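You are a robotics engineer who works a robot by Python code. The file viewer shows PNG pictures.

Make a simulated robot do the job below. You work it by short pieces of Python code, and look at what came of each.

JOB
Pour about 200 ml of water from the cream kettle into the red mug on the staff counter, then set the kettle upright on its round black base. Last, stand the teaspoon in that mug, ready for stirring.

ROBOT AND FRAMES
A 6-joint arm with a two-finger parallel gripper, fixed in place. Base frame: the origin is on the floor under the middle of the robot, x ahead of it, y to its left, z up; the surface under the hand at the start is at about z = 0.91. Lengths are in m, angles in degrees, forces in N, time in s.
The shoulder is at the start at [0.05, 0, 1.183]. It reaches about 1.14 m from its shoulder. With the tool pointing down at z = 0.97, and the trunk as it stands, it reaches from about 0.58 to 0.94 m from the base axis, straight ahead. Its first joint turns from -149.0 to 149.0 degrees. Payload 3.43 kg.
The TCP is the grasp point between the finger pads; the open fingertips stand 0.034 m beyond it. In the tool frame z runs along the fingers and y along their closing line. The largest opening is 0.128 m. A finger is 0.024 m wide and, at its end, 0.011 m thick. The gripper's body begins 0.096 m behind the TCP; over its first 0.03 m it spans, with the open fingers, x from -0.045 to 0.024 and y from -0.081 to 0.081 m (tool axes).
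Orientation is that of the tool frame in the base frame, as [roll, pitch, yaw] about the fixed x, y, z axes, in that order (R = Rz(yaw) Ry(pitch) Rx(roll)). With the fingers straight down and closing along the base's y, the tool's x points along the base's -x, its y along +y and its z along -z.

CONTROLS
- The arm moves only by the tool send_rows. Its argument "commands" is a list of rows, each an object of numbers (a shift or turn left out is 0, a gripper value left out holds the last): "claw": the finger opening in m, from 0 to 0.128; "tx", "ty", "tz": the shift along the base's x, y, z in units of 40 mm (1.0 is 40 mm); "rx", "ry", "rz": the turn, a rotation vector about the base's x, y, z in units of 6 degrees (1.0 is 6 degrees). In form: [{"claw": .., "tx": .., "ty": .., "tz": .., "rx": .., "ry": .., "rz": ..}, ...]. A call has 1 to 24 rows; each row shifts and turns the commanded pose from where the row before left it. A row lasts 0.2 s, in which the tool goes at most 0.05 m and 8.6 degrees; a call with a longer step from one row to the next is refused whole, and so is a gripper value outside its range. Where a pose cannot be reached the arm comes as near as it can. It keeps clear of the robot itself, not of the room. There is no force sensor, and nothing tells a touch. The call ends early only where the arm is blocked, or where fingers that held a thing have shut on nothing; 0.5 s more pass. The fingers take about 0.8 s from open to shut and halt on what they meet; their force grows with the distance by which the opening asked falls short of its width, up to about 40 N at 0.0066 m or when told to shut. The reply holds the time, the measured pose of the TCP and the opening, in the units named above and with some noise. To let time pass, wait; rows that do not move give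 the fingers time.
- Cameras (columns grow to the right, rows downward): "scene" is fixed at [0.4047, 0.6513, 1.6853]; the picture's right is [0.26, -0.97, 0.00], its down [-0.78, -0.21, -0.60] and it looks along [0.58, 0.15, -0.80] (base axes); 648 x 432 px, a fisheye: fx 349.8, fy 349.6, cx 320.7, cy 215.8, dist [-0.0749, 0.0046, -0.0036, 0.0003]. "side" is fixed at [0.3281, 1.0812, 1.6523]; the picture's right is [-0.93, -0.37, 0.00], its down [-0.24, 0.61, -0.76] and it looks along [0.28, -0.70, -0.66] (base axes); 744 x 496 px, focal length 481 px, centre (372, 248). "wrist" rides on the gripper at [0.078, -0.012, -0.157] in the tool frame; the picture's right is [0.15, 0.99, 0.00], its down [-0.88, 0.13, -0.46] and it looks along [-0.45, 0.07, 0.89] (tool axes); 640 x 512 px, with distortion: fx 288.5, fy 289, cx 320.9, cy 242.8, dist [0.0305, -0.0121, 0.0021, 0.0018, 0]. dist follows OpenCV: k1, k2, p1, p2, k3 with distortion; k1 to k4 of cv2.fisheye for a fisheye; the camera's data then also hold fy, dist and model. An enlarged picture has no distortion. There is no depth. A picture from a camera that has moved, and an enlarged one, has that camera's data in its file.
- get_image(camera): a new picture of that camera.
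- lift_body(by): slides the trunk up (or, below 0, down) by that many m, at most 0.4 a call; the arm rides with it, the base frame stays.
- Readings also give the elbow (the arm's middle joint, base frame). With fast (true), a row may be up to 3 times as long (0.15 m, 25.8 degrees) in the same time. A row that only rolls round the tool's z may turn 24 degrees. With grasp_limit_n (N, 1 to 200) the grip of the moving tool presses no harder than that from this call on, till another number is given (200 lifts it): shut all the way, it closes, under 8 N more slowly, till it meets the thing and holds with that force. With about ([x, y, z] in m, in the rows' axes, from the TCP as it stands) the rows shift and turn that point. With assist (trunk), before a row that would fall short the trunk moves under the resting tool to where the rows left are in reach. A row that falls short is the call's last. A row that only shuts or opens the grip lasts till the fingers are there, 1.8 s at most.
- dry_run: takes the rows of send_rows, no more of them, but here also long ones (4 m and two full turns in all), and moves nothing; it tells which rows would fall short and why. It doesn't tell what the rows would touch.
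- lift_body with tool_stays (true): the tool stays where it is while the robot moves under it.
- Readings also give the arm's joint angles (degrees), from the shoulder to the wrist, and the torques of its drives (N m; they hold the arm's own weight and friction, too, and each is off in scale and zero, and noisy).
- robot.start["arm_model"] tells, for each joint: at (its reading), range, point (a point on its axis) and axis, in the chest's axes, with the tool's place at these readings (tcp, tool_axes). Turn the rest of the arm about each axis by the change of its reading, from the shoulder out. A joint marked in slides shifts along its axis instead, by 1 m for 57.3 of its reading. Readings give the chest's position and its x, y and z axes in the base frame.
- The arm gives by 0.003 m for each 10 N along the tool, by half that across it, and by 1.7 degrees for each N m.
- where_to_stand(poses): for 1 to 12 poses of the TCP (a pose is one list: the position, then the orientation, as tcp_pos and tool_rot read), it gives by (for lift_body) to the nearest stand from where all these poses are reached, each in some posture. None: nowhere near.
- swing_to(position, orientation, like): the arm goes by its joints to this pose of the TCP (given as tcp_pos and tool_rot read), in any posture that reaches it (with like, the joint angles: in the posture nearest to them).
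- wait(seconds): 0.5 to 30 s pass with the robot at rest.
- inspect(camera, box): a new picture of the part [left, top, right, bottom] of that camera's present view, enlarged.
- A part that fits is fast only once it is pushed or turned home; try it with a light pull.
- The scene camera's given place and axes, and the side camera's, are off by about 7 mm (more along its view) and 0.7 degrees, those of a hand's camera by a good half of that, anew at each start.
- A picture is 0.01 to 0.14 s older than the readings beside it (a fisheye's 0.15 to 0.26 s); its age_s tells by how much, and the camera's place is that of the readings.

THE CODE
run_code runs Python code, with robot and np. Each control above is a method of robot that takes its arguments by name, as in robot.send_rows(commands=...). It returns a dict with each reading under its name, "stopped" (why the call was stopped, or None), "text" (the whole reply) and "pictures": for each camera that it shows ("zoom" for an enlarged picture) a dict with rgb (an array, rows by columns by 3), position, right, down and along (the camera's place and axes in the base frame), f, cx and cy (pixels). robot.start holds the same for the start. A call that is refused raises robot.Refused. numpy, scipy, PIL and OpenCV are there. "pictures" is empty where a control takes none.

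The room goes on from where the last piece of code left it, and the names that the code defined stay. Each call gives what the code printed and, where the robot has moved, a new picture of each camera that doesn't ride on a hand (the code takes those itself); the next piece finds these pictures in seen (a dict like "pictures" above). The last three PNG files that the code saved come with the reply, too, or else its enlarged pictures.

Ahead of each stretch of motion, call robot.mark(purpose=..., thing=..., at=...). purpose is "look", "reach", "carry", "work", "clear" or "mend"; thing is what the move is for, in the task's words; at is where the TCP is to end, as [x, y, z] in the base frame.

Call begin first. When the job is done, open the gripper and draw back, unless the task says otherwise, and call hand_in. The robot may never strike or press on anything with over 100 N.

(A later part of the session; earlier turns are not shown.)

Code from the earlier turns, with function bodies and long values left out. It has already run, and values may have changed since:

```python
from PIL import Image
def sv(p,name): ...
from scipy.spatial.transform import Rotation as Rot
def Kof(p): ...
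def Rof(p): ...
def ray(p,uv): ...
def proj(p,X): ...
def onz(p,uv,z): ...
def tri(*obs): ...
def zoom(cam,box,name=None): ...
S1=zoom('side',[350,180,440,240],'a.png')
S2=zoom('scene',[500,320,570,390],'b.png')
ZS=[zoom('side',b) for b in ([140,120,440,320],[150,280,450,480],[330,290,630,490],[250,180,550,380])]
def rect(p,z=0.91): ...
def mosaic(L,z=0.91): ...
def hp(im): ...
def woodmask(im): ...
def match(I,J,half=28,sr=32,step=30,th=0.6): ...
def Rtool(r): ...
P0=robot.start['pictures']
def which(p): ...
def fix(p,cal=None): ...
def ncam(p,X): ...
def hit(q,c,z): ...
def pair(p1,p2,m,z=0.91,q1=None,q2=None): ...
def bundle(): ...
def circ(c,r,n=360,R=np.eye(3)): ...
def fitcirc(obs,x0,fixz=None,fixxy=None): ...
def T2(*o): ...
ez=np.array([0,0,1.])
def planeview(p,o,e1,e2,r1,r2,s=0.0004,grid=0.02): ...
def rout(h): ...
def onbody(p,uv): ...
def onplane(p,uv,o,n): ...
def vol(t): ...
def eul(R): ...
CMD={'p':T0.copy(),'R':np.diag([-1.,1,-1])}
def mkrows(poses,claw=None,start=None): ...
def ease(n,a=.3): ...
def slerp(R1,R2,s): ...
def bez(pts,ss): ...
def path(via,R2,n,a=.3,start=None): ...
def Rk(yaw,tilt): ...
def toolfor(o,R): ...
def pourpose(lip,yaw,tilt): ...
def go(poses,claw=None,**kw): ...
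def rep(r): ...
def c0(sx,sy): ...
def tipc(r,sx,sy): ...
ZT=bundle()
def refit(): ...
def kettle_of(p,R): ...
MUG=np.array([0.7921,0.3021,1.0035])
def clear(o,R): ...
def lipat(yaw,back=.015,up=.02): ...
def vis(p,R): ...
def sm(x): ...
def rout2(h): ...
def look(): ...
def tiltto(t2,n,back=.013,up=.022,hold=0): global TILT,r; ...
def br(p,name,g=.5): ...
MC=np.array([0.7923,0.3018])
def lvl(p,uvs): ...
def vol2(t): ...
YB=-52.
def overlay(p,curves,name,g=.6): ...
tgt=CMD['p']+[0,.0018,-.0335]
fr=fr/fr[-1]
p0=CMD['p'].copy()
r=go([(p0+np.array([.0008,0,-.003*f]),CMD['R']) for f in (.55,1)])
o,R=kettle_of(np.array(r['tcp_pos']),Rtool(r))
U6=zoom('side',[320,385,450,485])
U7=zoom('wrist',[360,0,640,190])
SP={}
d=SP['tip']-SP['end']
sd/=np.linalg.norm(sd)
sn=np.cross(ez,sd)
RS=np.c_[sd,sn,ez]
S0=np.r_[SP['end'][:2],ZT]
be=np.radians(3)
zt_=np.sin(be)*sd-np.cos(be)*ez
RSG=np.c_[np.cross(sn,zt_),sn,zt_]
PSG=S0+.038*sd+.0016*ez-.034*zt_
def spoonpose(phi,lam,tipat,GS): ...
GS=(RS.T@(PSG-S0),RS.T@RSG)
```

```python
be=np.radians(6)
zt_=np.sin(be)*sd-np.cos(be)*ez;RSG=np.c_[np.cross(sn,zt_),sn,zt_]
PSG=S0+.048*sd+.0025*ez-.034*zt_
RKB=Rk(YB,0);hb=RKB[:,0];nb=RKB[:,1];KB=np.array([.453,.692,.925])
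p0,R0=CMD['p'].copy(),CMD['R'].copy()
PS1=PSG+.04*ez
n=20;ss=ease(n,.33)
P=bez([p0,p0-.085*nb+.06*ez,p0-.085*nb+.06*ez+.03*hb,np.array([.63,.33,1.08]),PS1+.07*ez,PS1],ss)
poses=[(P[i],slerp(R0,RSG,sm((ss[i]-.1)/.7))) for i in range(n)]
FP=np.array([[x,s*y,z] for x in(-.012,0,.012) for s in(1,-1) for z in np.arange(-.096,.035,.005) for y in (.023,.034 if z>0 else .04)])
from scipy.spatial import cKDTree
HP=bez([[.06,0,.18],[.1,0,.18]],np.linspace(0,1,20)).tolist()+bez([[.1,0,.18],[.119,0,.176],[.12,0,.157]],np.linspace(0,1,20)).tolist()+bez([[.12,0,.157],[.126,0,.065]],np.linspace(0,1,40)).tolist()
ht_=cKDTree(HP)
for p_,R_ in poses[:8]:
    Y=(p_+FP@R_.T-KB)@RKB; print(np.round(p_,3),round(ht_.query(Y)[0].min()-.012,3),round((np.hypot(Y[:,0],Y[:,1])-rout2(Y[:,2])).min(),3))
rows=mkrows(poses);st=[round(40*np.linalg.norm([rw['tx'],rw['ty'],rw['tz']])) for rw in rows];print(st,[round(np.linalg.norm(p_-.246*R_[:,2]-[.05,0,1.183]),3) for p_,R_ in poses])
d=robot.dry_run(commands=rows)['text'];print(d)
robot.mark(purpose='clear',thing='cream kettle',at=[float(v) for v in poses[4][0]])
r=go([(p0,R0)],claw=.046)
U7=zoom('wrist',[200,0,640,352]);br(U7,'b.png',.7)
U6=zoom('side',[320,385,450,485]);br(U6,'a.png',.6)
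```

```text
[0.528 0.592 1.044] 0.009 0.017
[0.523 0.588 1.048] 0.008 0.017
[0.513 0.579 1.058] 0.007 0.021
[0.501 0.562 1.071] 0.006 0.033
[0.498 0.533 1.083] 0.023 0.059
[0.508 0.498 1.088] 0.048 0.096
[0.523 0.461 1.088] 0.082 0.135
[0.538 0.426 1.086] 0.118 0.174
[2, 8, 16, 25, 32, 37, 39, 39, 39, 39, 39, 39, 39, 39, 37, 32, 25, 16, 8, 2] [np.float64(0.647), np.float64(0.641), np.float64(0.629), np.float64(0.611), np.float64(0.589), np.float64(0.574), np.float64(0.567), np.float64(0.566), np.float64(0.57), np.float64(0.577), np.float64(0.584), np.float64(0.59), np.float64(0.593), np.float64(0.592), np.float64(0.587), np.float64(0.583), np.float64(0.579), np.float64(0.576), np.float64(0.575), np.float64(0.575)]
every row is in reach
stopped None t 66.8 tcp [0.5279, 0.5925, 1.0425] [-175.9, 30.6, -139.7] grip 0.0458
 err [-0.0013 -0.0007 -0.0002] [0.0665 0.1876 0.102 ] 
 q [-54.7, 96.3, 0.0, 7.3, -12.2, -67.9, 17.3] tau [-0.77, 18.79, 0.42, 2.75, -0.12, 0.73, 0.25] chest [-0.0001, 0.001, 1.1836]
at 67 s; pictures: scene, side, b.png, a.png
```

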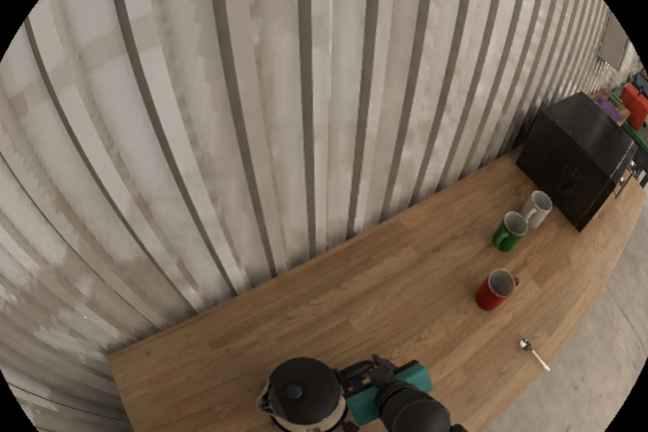

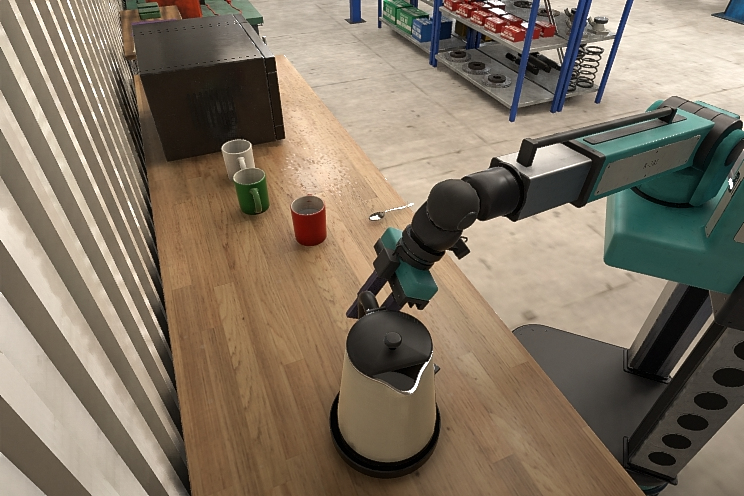

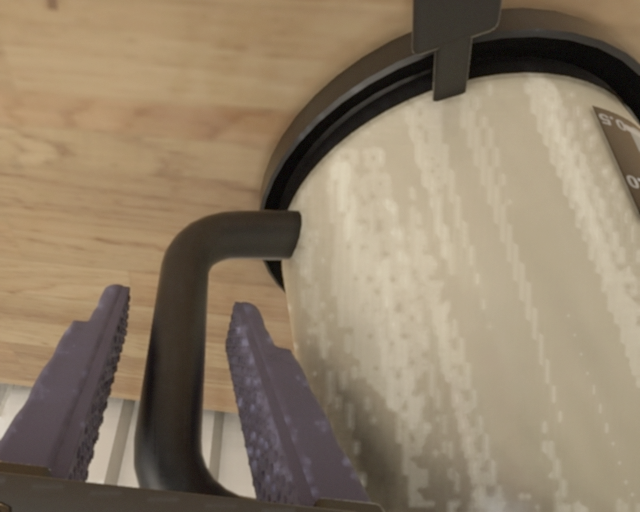

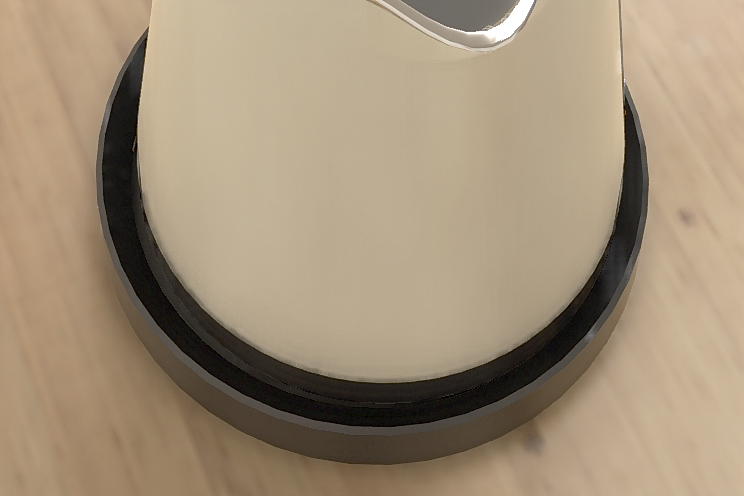

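```python
P=bez([p0,p0-.085*nb+.06*ez-.008*hb,p0-.1*nb+.06*ez-.005*hb,np.array([.63,.33,1.08]),PS1+.07*ez,PS1],ss)
poses=[(P[i],slerp(R0,RSG,sm((ss[i]-.1)/.7))) for i in range(n)]
cl=[round(ht_.query((p_+FP@R_.T-KB)@RKB)[0].min()-.012,3) for p_,R_ in poses[:8]];print(cl,min(np.linalg.norm(p_-.246*R_[:,2]-[.05,0,1.183]) for p_,R_ in poses))
assert min(cl)>=.006
robot.mark(purpose='reach',thing='teaspoon',at=[float(v) for v in PSG])
r=go(poses,claw=np.interp(np.arange(n),[7,11],[.046,.03]))
W7=robot.get_image(camera='wrist')['pictures']['wrist'];sv(W7,'a.png')
V1=zoom('side',[350,160,440,240],'b.png');V2=zoom('scene',[505,320,585,400],'c.png')
for sx in(1,-1):
  for sy in(1,-1):
    X=tipc(r,sx,sy);print(sx,sy,proj(fix(V1),X),proj(fix(V2),X))
```

```text
[np.float64(0.009), np.float64(0.009), np.float64(0.009), np.float64(0.012), np.float64(0.027), np.float64(0.049), np.float64(0.08), np.float64(0.115)] 0.5606254198267722
stopped None t 71.0 tcp [0.6296, 0.1147, 0.9852] [-179.9, 5.9, -125.1] grip 0.0299
 err [-0.0006 -0.0005  0.    ] [-0.139  -0.0241 -0.2176] 
 q [-9.5, 94.7, 0.0, 3.2, 4.1, -90.6, -45.2] tau [-1.19, 16.89, 0.38, 1.63, 0.09, 0.26, 0.26] chest [0.0, 0.0009, 1.1836]
1 1 [444.4462 234.9986] [267.6637 283.911 ]
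1 -1 [401.9927 199.99  ] [287.5727 248.9652]
-1 1 [399.077  247.8445] [232.5434 251.9267]
-1 -1 [356.9415 212.3253] [252.8046 217.9745]
at 71 s; pictures: scene, side, a.png, b.png, c.png
```

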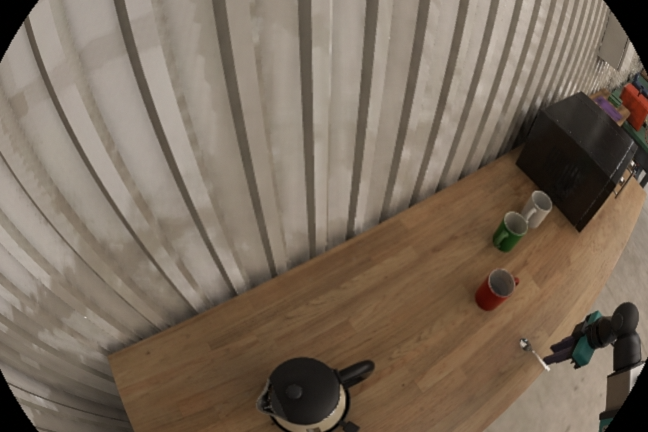

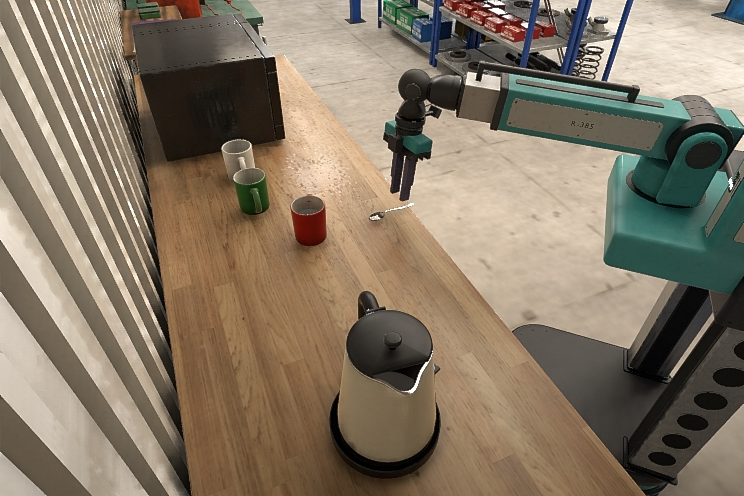

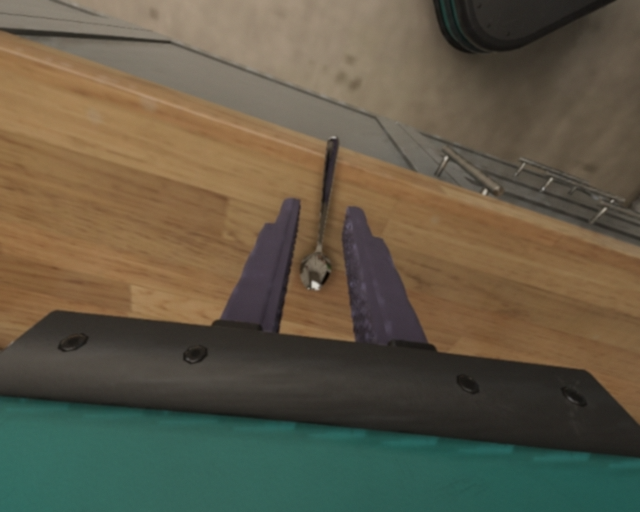

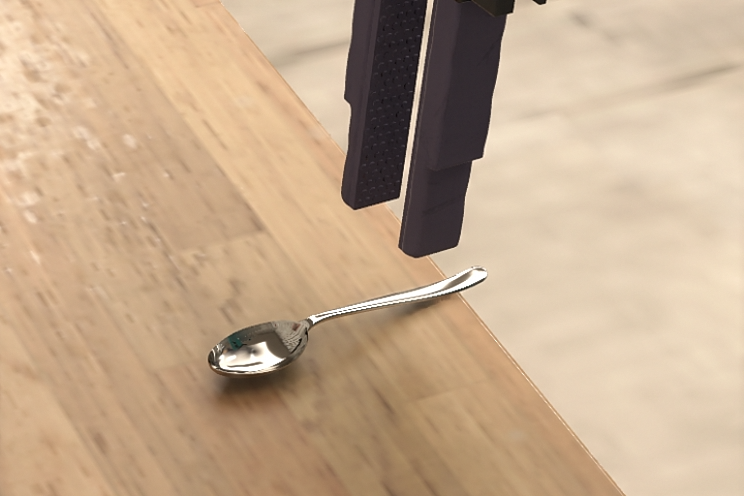

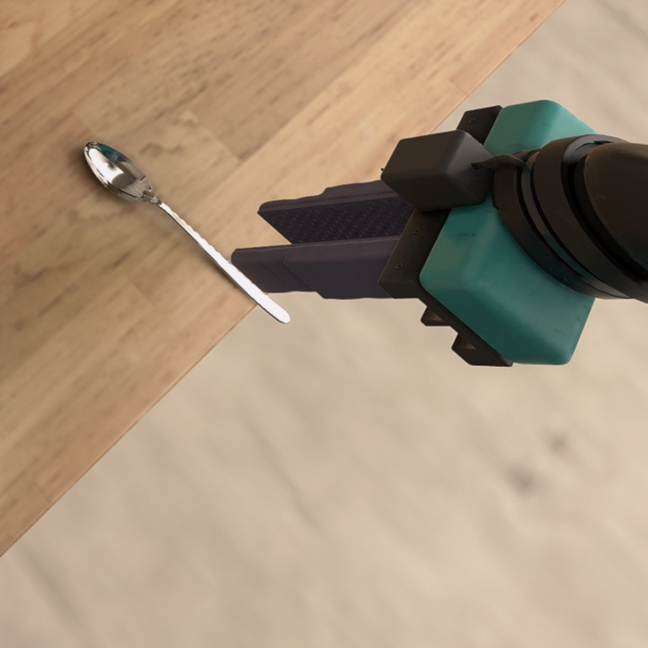

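```python
V3=zoom('wrist',[220,125,430,293],'a.png')
print(T2((V1,(354,209)),(V2,(258,213)))[0]-tipc(r,-1,-1))
print((onz(fix(W7),[(334,138),(331,165)],ZT+.001)-S0)@RS,(onz(fix(W7),[(320,245),(313,290)],ZT+.01)-S0)@RS)
Af=mosaic([fix(p) for p in ZS],ZT);C7=rect(fix(W7),ZT)
m=match(C7,Af,half=18,step=12,sr=12)
m=m[np.linalg.norm(m[:,:2]-PSG[:2],axis=1)<.13]
print(len(m),np.median(m[:,2:4]-m[:,:2],axis=0))
qa,qb=fix(W7),fix(P0['side'])
X=np.array([tri((qa,proj(qa,[a,b,ZT])),(qb,proj(qb,[c,d_,ZT])))[0] for a,b,c,d_,_ in m]);print(np.median(X[:,2]),X[:,2].std(),ZT)
```

```text
[ 0.0043 -0.0063 -0.0032]
[[0.0029 0.0013 0.001 ]
 [0.0226 0.0023 0.001 ]] [[0.0896 0.0034 0.01  ]
 [0.1414 0.0038 0.01  ]]
39 [0.0008 0.0005]
0.9084634871764881 0.00017945230519751527 0.9088845602566162
at 71 s; pictures: a.png
```

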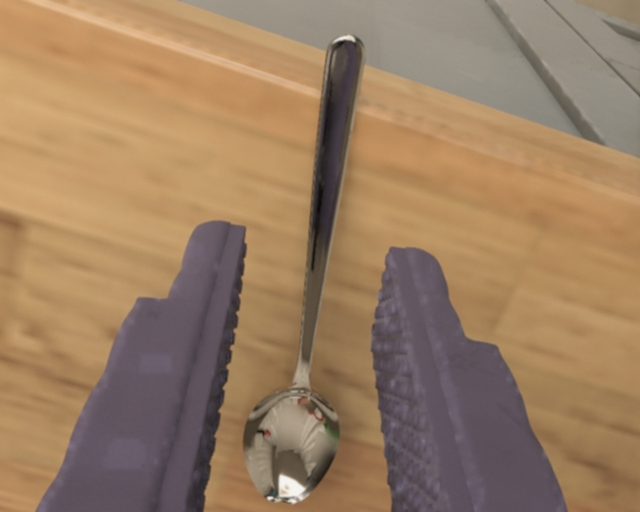

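```python
Rz_=Rot.from_euler('z',.8,degrees=True).as_matrix()
S0=S0+.0022*sn+.001*sd;RS=Rz_@RS;sd,sn=RS[:,0],RS[:,1];RSG=Rz_@RSG
PSG=S0+.045*sd+.0024*ez-.034*RSG[:,2]
robot.mark(purpose='reach',thing='teaspoon',at=[float(v) for v in PSG])
r=go(path([PSG+.02*ez,PSG],RSG,5,.45))
V4=zoom('wrist',[220,125,430,293],'a.png')
r=go([(CMD['p'],CMD['R'])],claw=0.0,grasp_limit_n=20);rS=r
V5=zoom('wrist',[220,125,430,293],'b.png');V6=zoom('side',[350,175,440,235],'c.png')
```

```text
stopped None t 72.4 tcp [0.6262, 0.1159, 0.9466] [-179.9, 5.8, -124.1] grip 0.0299
 err [-0.0006  0.0008  0.0015] [-0.2214  0.0297 -0.0175] 
 q [-9.6, 90.8, 0.0, 2.9, 4.2, -86.7, -46.4] tau [-1.75, 15.88, 0.38, -0.37, 0.15, 0.26, 0.31] chest [-0.0001, 0.0009, 1.1836]
stopped None t 74.1 tcp [0.6272, 0.1169, 0.9461] [-179.9, 5.8, -124.1] grip 0.007
 err [0.0004 0.0018 0.001 ] [-0.2214  0.0297 -0.0175] 
 q [-9.6, 90.7, 0.0, 2.9, 4.2, -86.6, -46.4] tau [-1.22, 15.92, 0.37, -0.4, 0.2, 0.24, 0.27] chest [-0.0001, 0.0009, 1.1836]
at 74 s; pictures: scene, side, a.png, b.png, c.png
```

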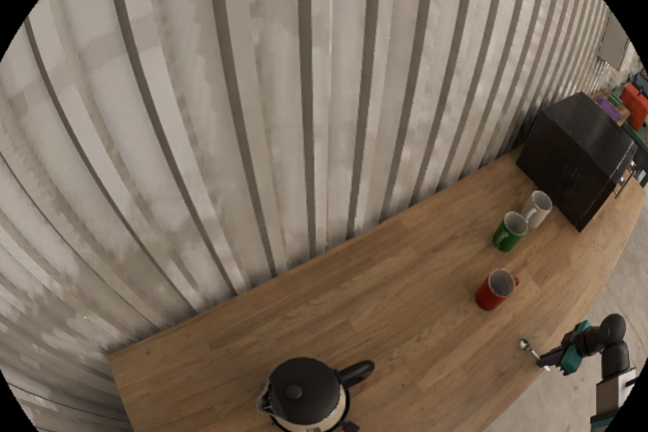

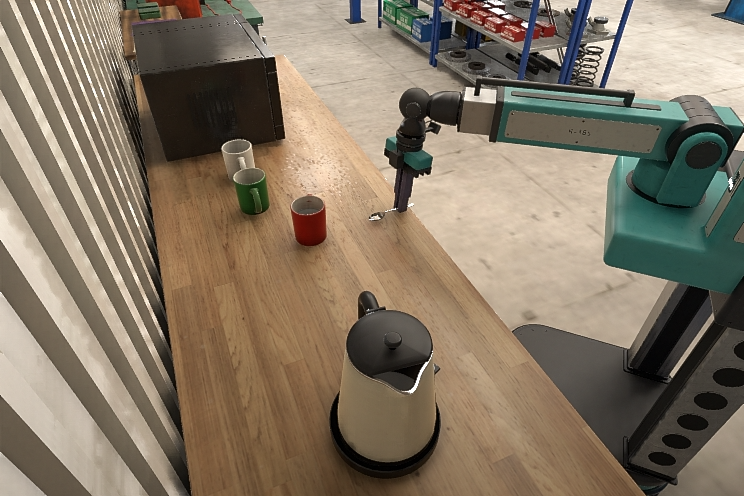

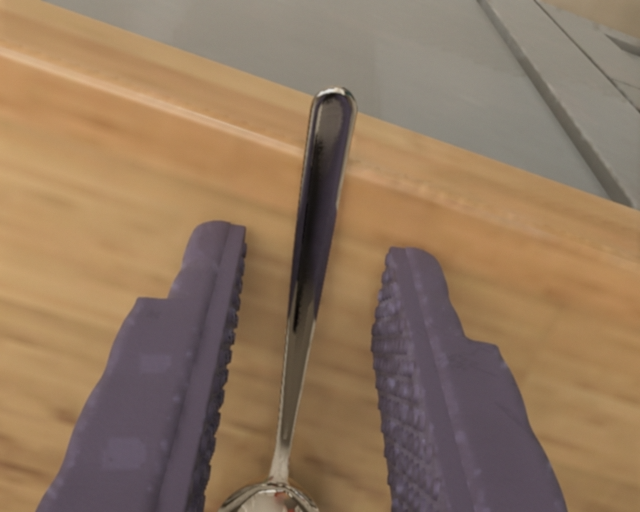

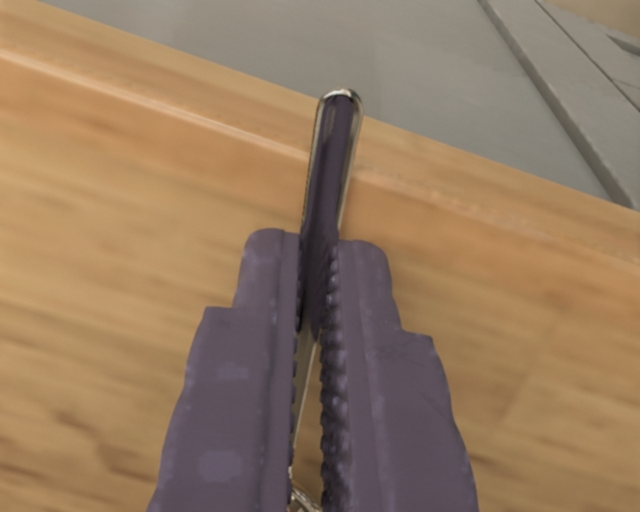

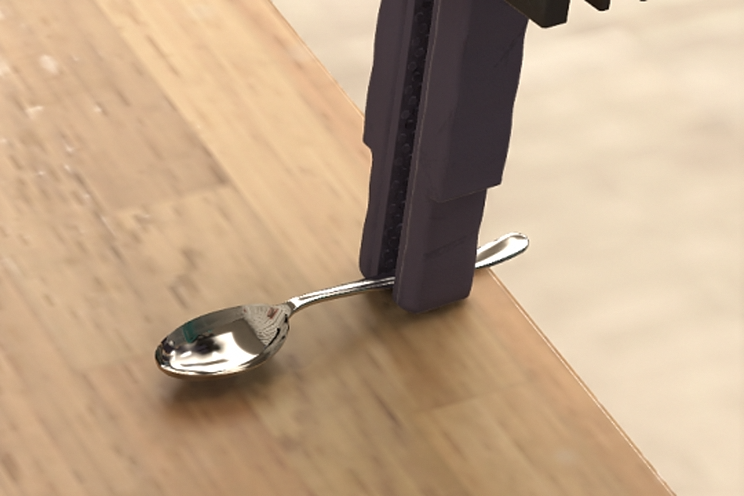

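```python
tgt=CMD['p']+.04*ez+.02*sd
robot.mark(purpose='carry',thing='teaspoon',at=[float(v) for v in tgt])
r=go(path([CMD['p']+.02*ez,tgt],RSG,4,.45))
V7=zoom('wrist',[220,125,430,320],'a.png');V8=zoom('side',[345,160,435,230],'b.png');V9=zoom('scene',[510,320,580,390],'c.png')
GS=(RS.T@(np.array(rS['tcp_pos'])-S0),RS.T@Rtool(rS))
def spoon_of(r):
    R=Rtool(r)@GS[1].T;return np.array(r['tcp_pos'])-R@GS[0],R
o,R=spoon_of(r)
for k,x in dict(tip=[.141,0,.011],neck=[.09,0,.012],end=[0,0,.002]).items(): X=o+R@x;print(k,proj(fix(V7),X),proj(fix(V8),X),proj(fix(V9),X))
```

```text
stopped None t 75.3 tcp [0.6385, 0.1304, 0.9855] [-179.8, 5.7, -124.1] grip 0.0069
 err [ 0.0005 -0.0013  0.0004] [-0.36    0.0034 -0.0277] 
 q [-10.9, 94.6, 0.0, 3.8, 4.0, -90.4, -44.8] tau [-0.73, 17.1, 0.36, 1.29, 0.28, 0.22, 0.19] chest [-0.0001, 0.0009, 1.1836]
tip [267.1594 518.9474] [179.312 342.528] [ 84.176 118.018]
neck [287.1071 397.6951] [301.4042 291.8342] [176.1276 190.3115]
end [338.7365  64.375 ] [505.0508 233.6228] [338.1711 333.756 ]
at 75 s; pictures: scene, side, a.png, b.png, c.png
```

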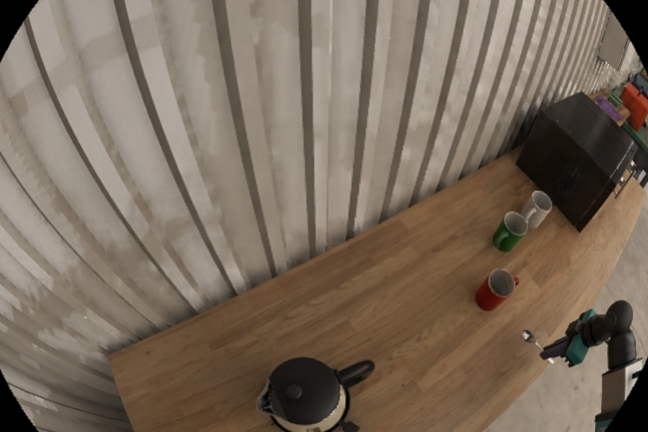

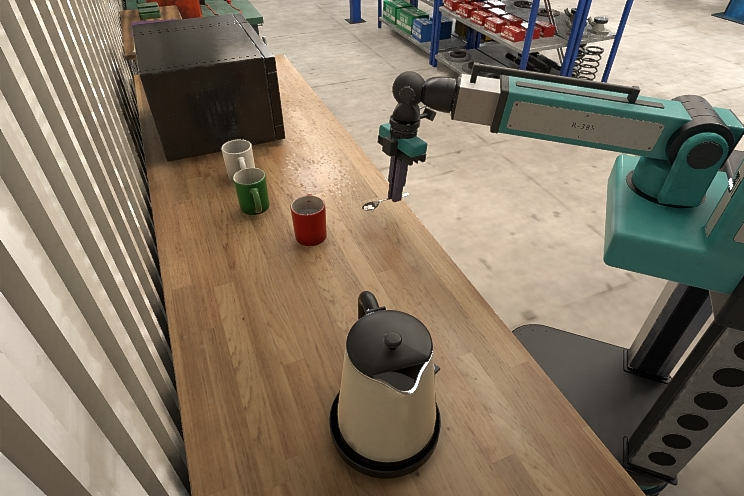

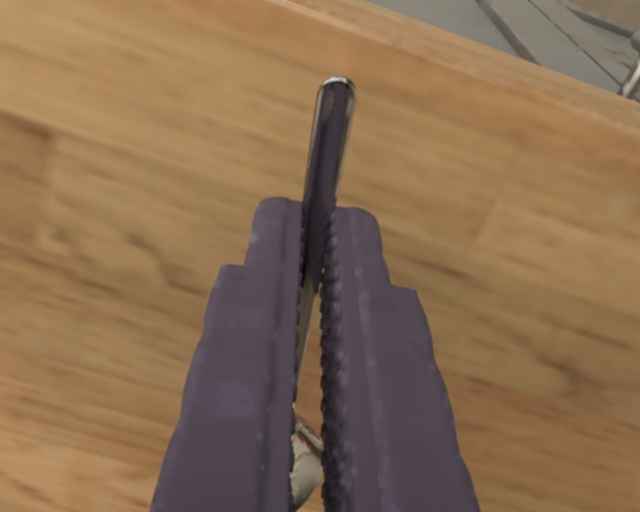

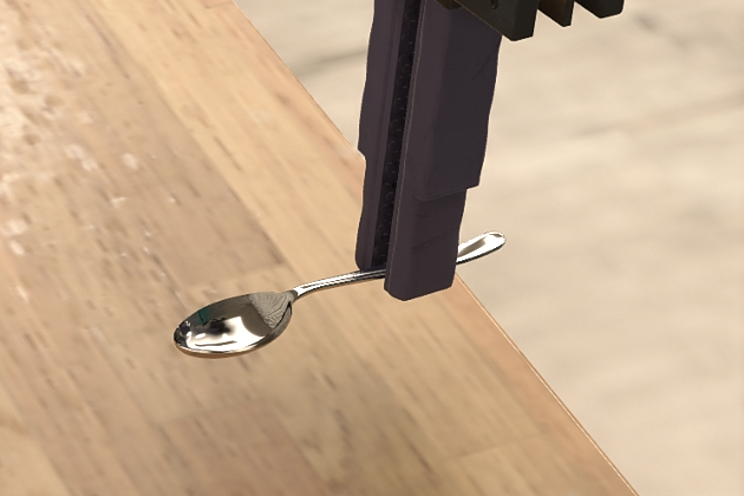

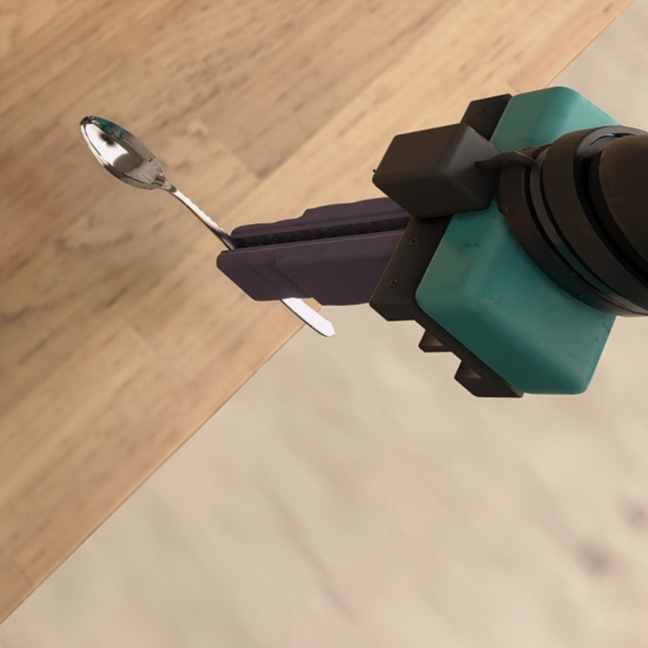

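```python
s_=np.arange(0,.09,.003);HPs=np.c_[s_,0*s_,np.interp(s_,[0,.02,.041,.057,.085,.09],[.002,.0022,.0055,.0088,.013,.012])]
BPs=np.array([[.1155+.0255*q*np.cos(a),.015*q*np.sin(a),.0105*q*q] for q in(0,.5,.8,1) for a in np.linspace(0,6.28,24)])
SPP=np.vstack([HPs,BPs])
def dmug(X):
    rr=np.linalg.norm(X[:,:2]-MC,axis=1)
    return np.hypot(np.clip(np.abs(rr-.0378)-.0025,0,9),np.clip(X[:,2]-1.004,0,9)).min()
def fing(w): return np.array([[x,s*y,z] for x in(-.012,0,.012) for s in(1,-1) for z in np.arange(-.096,.0345,.002) for y in (w/2,w/2+(.011 if z>0.005 else .017))])
def chk(p,R,w=.007):
    Rs=R@GS[1].T;o=p-Rs@GS[0];X=o+SPP@Rs.T;F=p+fing(w)@R.T
    return [round(float(v),4) for v in (dmug(X),X[:,2].min(),dmug(F),F[:,2].min())]
PHI=118;u=np.array([np.cos(np.radians(PHI)),np.sin(np.radians(PHI)),0])
for off in(.018,.022,.026):
  for lam in(14,18,22,26):
    pp=spoonpose(PHI,lam,np.r_[MC,.916]+off*u,GS);print(off,lam,chk(*pp),chk(*pp,.016))
```

```text
0.018 14 [0.0141, 0.9161, 0.0008, 0.9963] [0.0141, 0.9161, 0.0005, 0.9963]
0.018 18 [0.0149, 0.9162, 0.0031, 0.9948] [0.0149, 0.9162, 0.0018, 0.9948]
0.018 22 [0.0156, 0.9162, 0.0059, 0.9929] [0.0156, 0.9162, 0.0041, 0.9928]
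0.018 26 [0.0119, 0.9163, 0.0076, 0.9905] [0.0119, 0.9163, 0.0049, 0.9905]
0.022 14 [0.0109, 0.9161, 0.0005, 0.9963] [0.0109, 0.9161, 0.0, 0.9963]
0.022 18 [0.0117, 0.9162, 0.0018, 0.9948] [0.0117, 0.9162, 0.0009, 0.9948]
0.022 22 [0.0123, 0.9162, 0.0044, 0.9929] [0.0123, 0.9162, 0.0028, 0.9928]
0.022 26 [0.0125, 0.9163, 0.0071, 0.9905] [0.0125, 0.9163, 0.0051, 0.9905]
0.026 14 [0.0075, 0.9161, 0.0, 0.9963] [0.0075, 0.9161, 0.0, 0.9963]
0.026 18 [0.0082, 0.9162, 0.0009, 0.9948] [0.0082, 0.9162, 0.0009, 0.9948]
0.026 22 [0.0085, 0.9162, 0.0028, 0.9929] [0.0085, 0.9162, 0.0012, 0.9928]
0.026 26 [0.0086, 0.9163, 0.0054, 0.9905] [0.0086, 0.9163, 0.0035, 0.9905]
at 75 s; pictures: none, as the robot has not moved
```

```python
TIPS=np.array([.141,0,.0097])
Rs0=CMD['R']@GS[1].T;t0=CMD['p']-Rs0@GS[0]+Rs0@TIPS
t1=np.r_[MC,1.022]-.002*u;Rs1=Rot.from_euler('ZY',[PHI,90-26+4],degrees=True).as_matrix()
n=16;ss=ease(n,.3);TP=bez([t0,t0+[.02,.03,.09],t1+[-.01,-.02,.045],t1],ss);poses=[]
for s,tp in zip(ss,TP):
    Rs=slerp(Rs0,Rs1,s);o=tp-Rs@TIPS;poses.append((o+Rs@GS[0],Rs@GS[1]))
rows=mkrows(poses)
st=[(round(40*np.linalg.norm([rw['tx'],rw['ty'],rw['tz']])),round(float(6*np.linalg.norm([rw['rx'],rw['ry'],rw['rz']])),1)) for rw in rows];print(st)
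cl=[chk(*ps)[0] for ps in poses];print(cl,poses[-1][0]-.246*poses[-1][1][:,2])
fin=spoonpose(PHI,27,np.r_[MC,.9175]+.02*u,GS)
d=robot.dry_run(commands=mkrows(poses+[fin]))['text'];print(d,chk(*fin),chk(*fin,.016))
if min(cl)>.02 and 'every row' in d:
    robot.mark(purpose='carry',thing='teaspoon',at=[float(v) for v in fin[0]])
    r=go(poses)
    X1=zoom('wrist',[180,110,480,370],'a.png');X2=zoom('side',[260,130,360,230],'b.png');X3=zoom('scene',[480,240,570,330],'c.png')
    o,R=spoon_of(r)
    for k,x in dict(tip=[.141,0,.011],neck=[.09,0,.012],end=[0,0,.002]).items(): X=o+R@x;print(k,X,proj(fix(X1),X),proj(fix(X2),X),proj(fix(X3),X))
```

```text
[(2, 0.5), (8, 2.5), (16, 4.8), (23, 6.6), (26, 7.6), (27, 7.6), (27, 7.6), (27, 7.6), (27, 7.6), (26, 7.6), (26, 7.6), (25, 7.6), (21, 6.6), (14, 4.8), (7, 2.5), (1, 0.5)]
[0.0926, 0.0906, 0.0863, 0.0796, 0.0709, 0.0613, 0.053, 0.0468, 0.0432, 0.0418, 0.0419, 0.0404, 0.0384, 0.036, 0.0349, 0.0347] [0.6953 0.4818 1.2378]
every row is in reach [0.0126, 0.9178, 0.008, 0.9914] [0.0126, 0.9178, 0.0053, 0.9914]
stopped None t 78.9 tcp [0.7986, 0.2897, 1.1242] [-179.4, -62.2, -62.5] grip 0.0069
 err [ 0.0007 -0.0002  0.0012] [ 0.1054 -0.2004 -0.055 ] 
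 q [-36.7, 93.9, 0.0, 16.4, -62.5, -99.4, -89.2] tau [-1.38, 23.57, 0.36, 1.04, -0.93, 0.11, 0.25] chest [-0.0001, 0.001, 1.1836]
tip [0.7938 0.3011 1.0237] [268.2459 422.3533] [355.4284 334.2345] [148.4277 248.2298]
neck [0.8021 0.285  1.0713] [283.2877 330.7442] [346.5289 223.9974] [227.118  200.8958]
end [0.822  0.2468 1.151 ] [322.3847  79.0318] [331.1084  17.7802] [402.9821 103.7832]
at 79 s; pictures: scene, side, a.png, b.png, c.png
```

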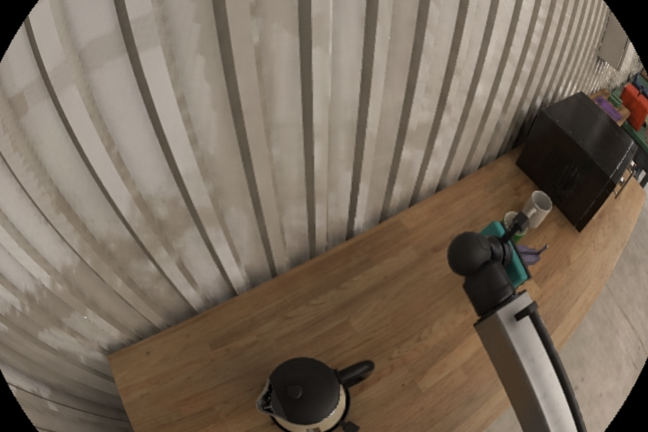

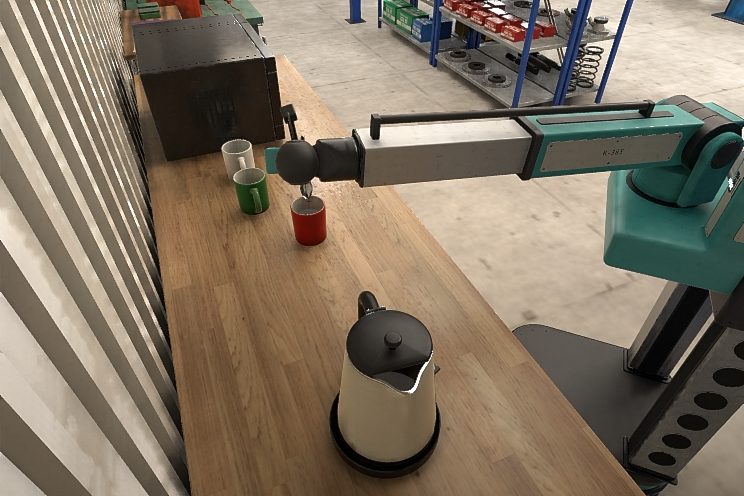

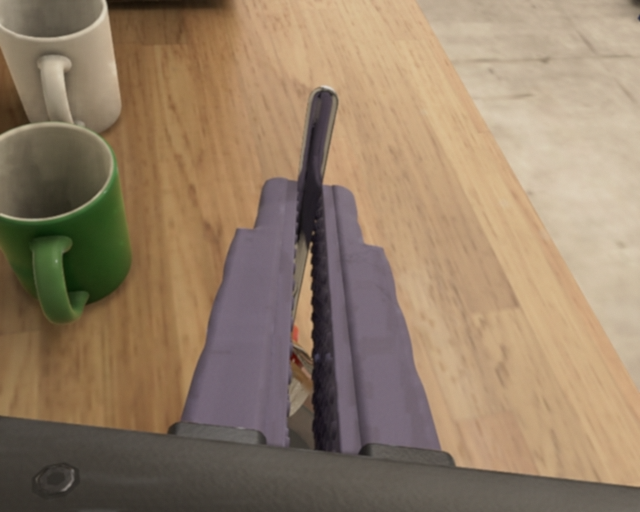

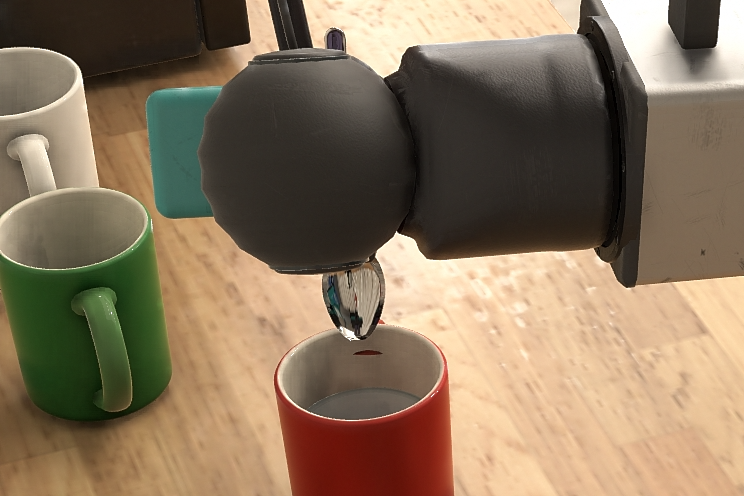

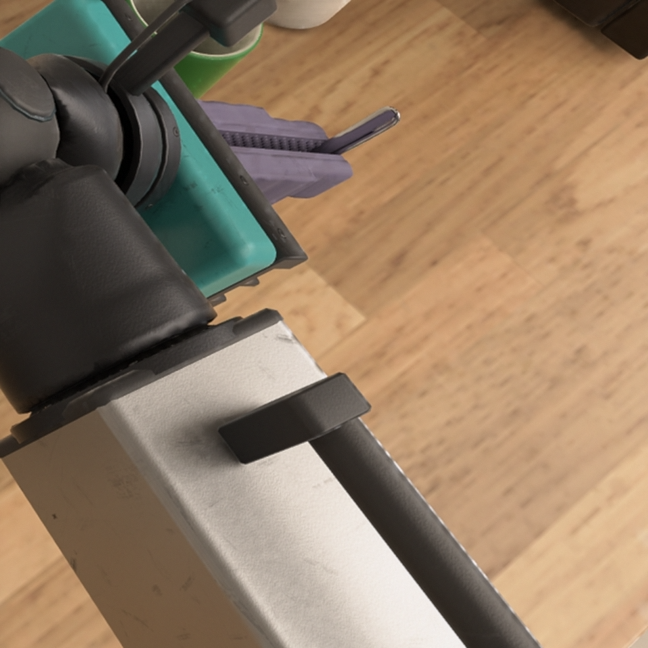

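```python
fin=spoonpose(PHI,27,np.r_[MC,.9185]+.02*u,GS)
poses=path([fin[0]],fin[1],10,.4)
print([chk(*ps)[0] for ps in poses],chk(*fin),chk(*fin,.017))
robot.mark(purpose='carry',thing='teaspoon',at=[float(v) for v in fin[0]])
r=go(poses)
X1=zoom('wrist',[180,110,480,370],'a.png');X2=zoom('side',[255,165,365,255],'b.png');X3=zoom('scene',[465,245,545,325],'c.png')
```

```text
[0.0339, 0.0299, 0.0244, 0.0206, 0.0203, 0.0197, 0.018, 0.016, 0.0136, 0.0131] [0.0131, 0.9188, 0.008, 0.9924] [0.0131, 0.9188, 0.0049, 0.9924]
stopped None t 81.4 tcp [0.7882, 0.308, 1.02] [-180.0, -61.3, -61.9] grip 0.0069
 err [-0.0002  0.0003  0.0007] [-0.114   0.0013  0.0152] 
 q [-38.0, 86.8, 0.0, 16.6, -60.6, -97.2, -82.3] tau [-0.89, 23.71, 0.31, -2.52, -0.98, -0.02, 0.23] chest [0.0, 0.001, 1.1836]
at 81 s; pictures: scene, side, a.png, b.png, c.png
```

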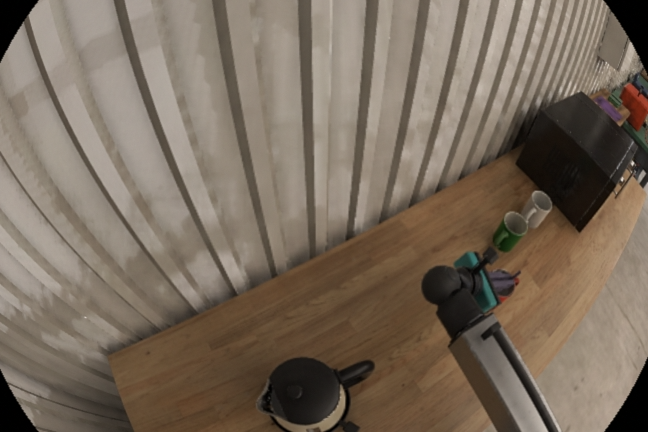

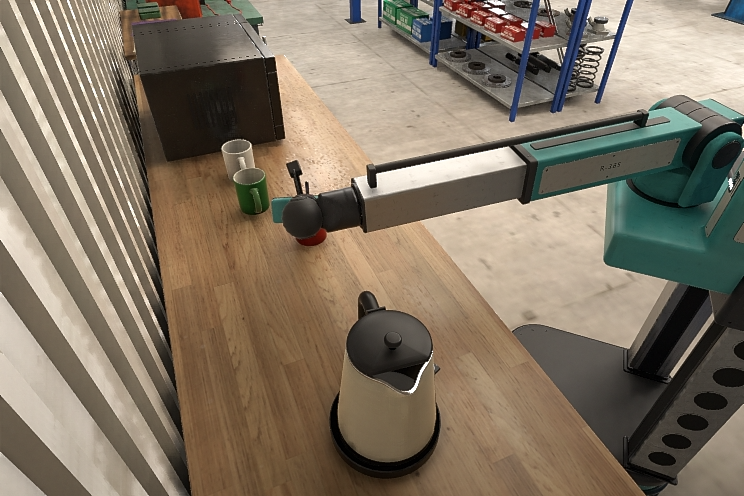

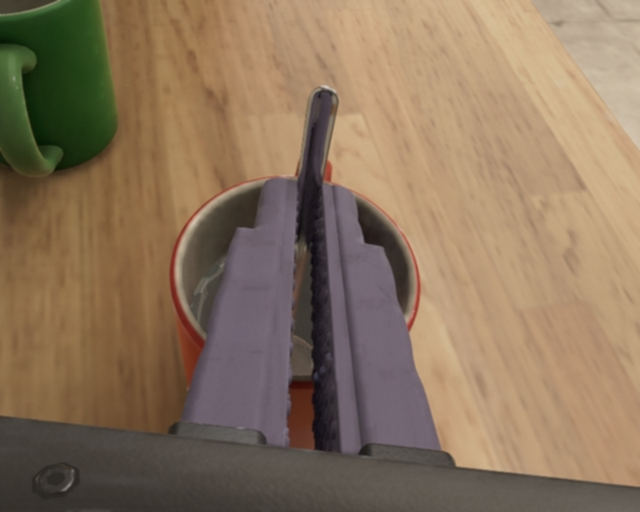

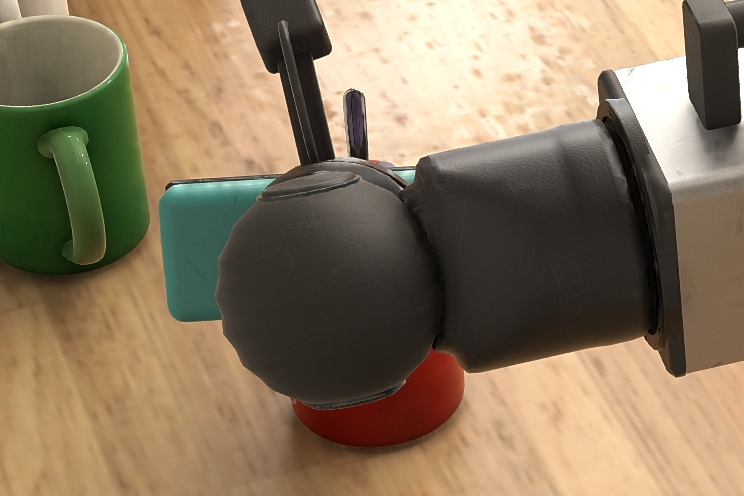

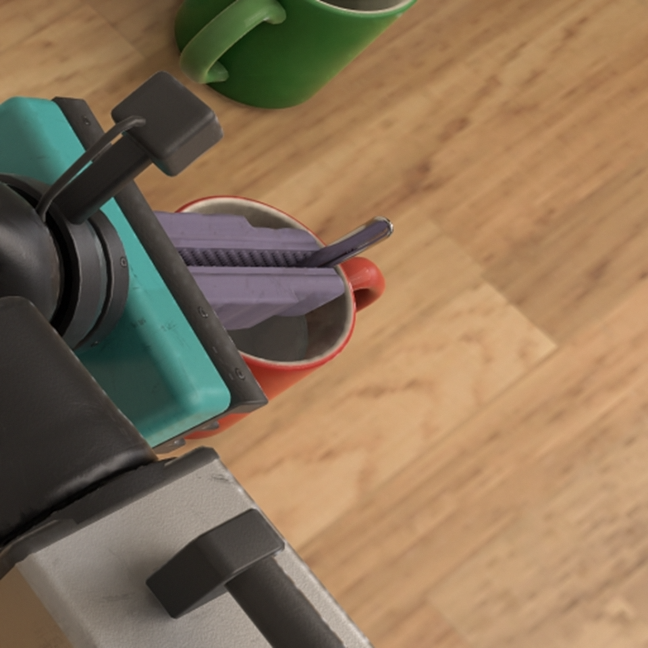

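```python
tgt=CMD['p']+.07*u+.12*ez
robot.mark(purpose='clear',thing='teaspoon',at=[float(v) for v in tgt])
r=go([(CMD['p'],CMD['R'])],claw=.016)
X1=zoom('wrist',[180,110,480,370],'a.png');X3=zoom('scene',[475,255,535,315],'c.png')
poses=path([tgt],CMD['R'],8,.4);print([chk(*ps,.016)[2:] for ps in poses])
```

```text
stopped None t 81.9 tcp [0.7882, 0.308, 1.02] [-180.0, -61.3, -61.9] grip 0.0156
 err [-0.0002  0.0003  0.0007] [-0.114   0.0013  0.0152] 
 q [-38.0, 86.8, 0.0, 16.6, -60.6, -97.2, -82.3] tau [-1.08, 22.77, 0.37, -1.96, -0.98, -0.05, 0.26] chest [-0.0001, 0.001, 1.1836]
[[0.0067, 0.9952], [0.0147, 1.008], [0.0294, 1.0292], [0.0492, 1.0524], [0.0716, 1.0756], [0.093, 1.0968], [0.1063, 1.1096], [0.1092, 1.1124]]
at 82 s; pictures: scene, side, a.png, c.png
```

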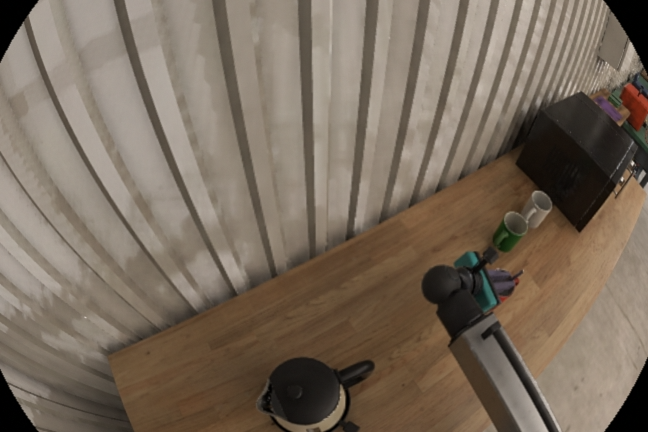

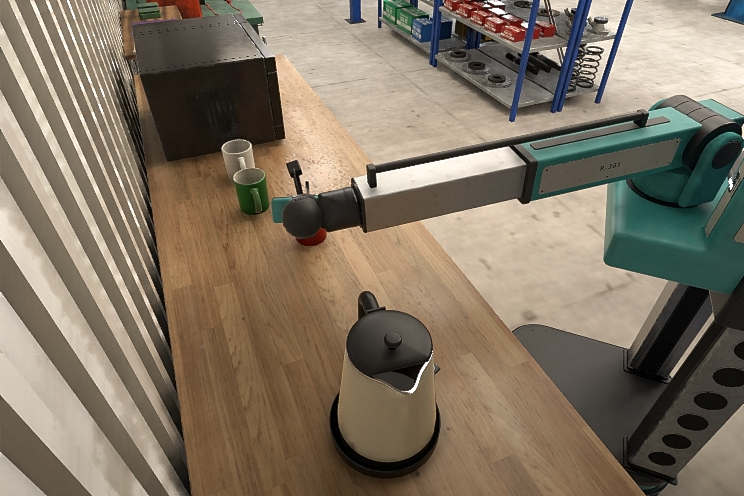

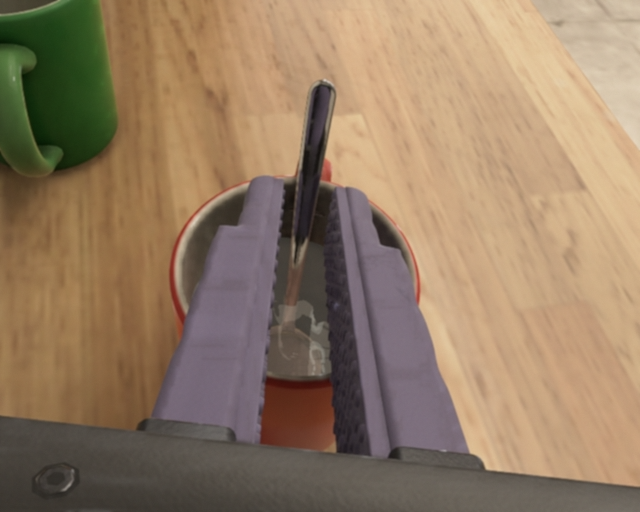

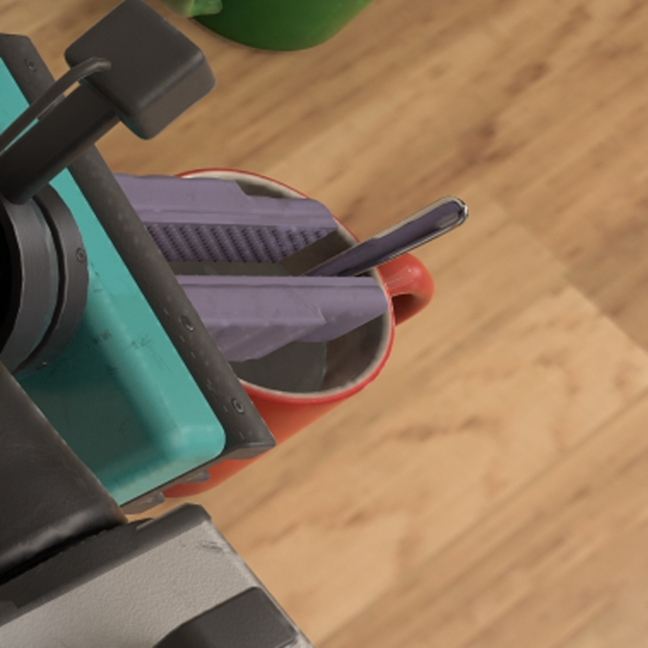

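```python
p0=CMD['p'].copy();tgt=p0+.07*u+.16*ez+np.array([-.05,-.03,0])
robot.mark(purpose='clear',thing='teaspoon',at=[float(v) for v in tgt])
n=9;poses=path([p0+.055*u+.085*ez,tgt],CMD['R'],n,.4)
r=go(poses,claw=[.016]*4+[.04,.07,.1,.128,.128])
E1=zoom('side',[270,170,350,255],'a.png');E2=zoom('side',[300,280,480,490],'b.png');E3=zoom('scene',[250,335,385,432],'c.png')
print(fitcirc([(E1,proj(fix(E1),circ(MUG,.04,8)))],[.79,.3,1,.04],fixz=MUG[2])[0],proj(fix(E1),MUG))
```

```text
stopped None t 84.9 tcp [0.7064, 0.3409, 1.1793] [-179.5, -61.3, -62.2] grip 0.1276
 err [ 0.0009  0.0013 -0.    ] [-0.0015 -0.2109  0.1535] 
 q [-43.8, 98.5, 0.0, 14.6, -62.5, -107.5, -90.1] tau [-1.08, 21.81, 0.39, 4.05, -0.91, 0.11, 0.27] chest [-0.0001, 0.001, 1.1836]
[0.7921 0.3021 1.0001 0.04  ] [359.576  204.2674]
at 85 s; pictures: scene, side, a.png, b.png, c.png
```

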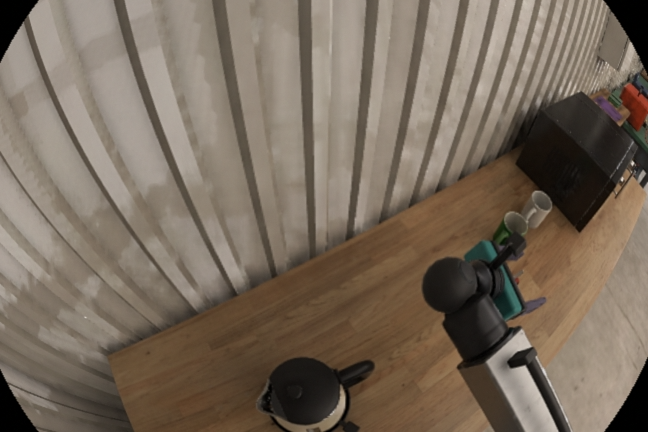

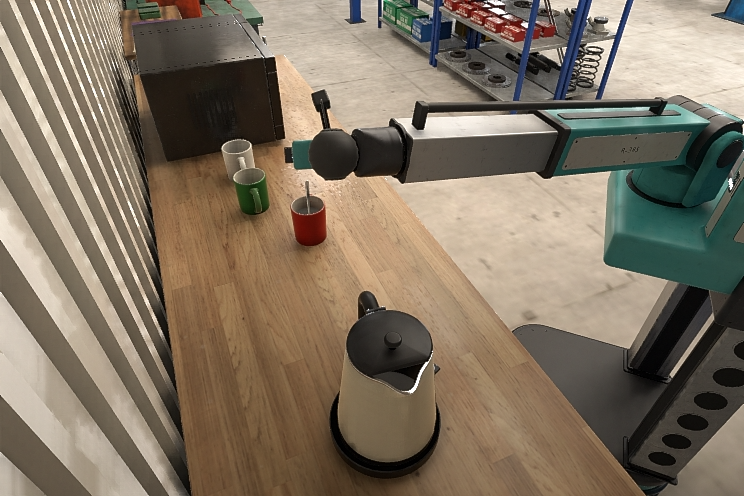

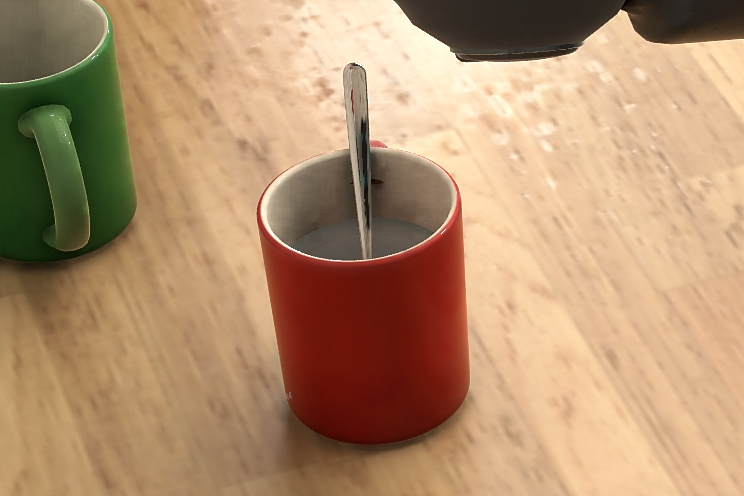

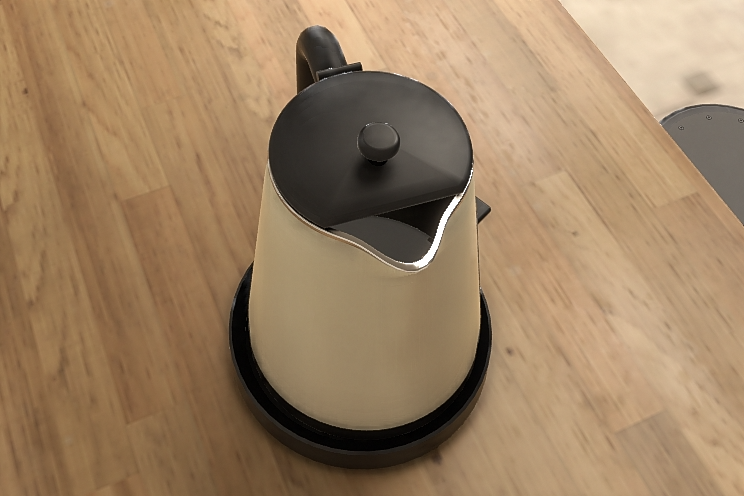

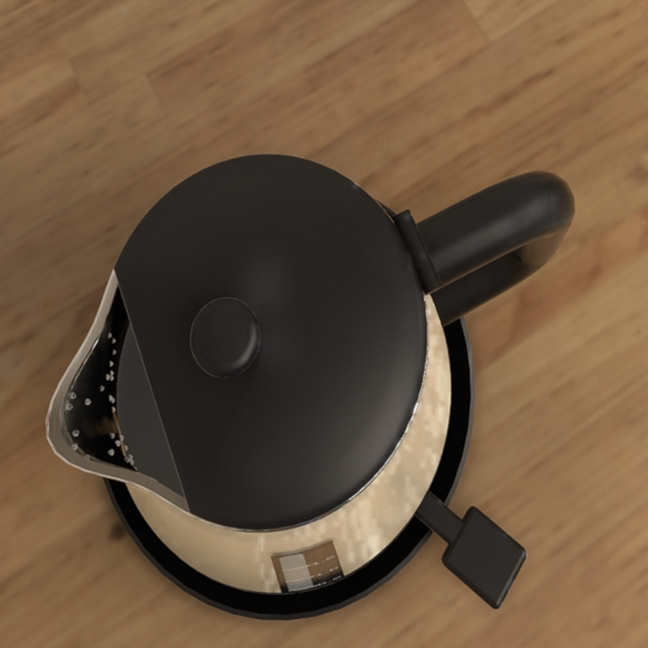

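Request:
hand_in()

```text
Handed in.
```

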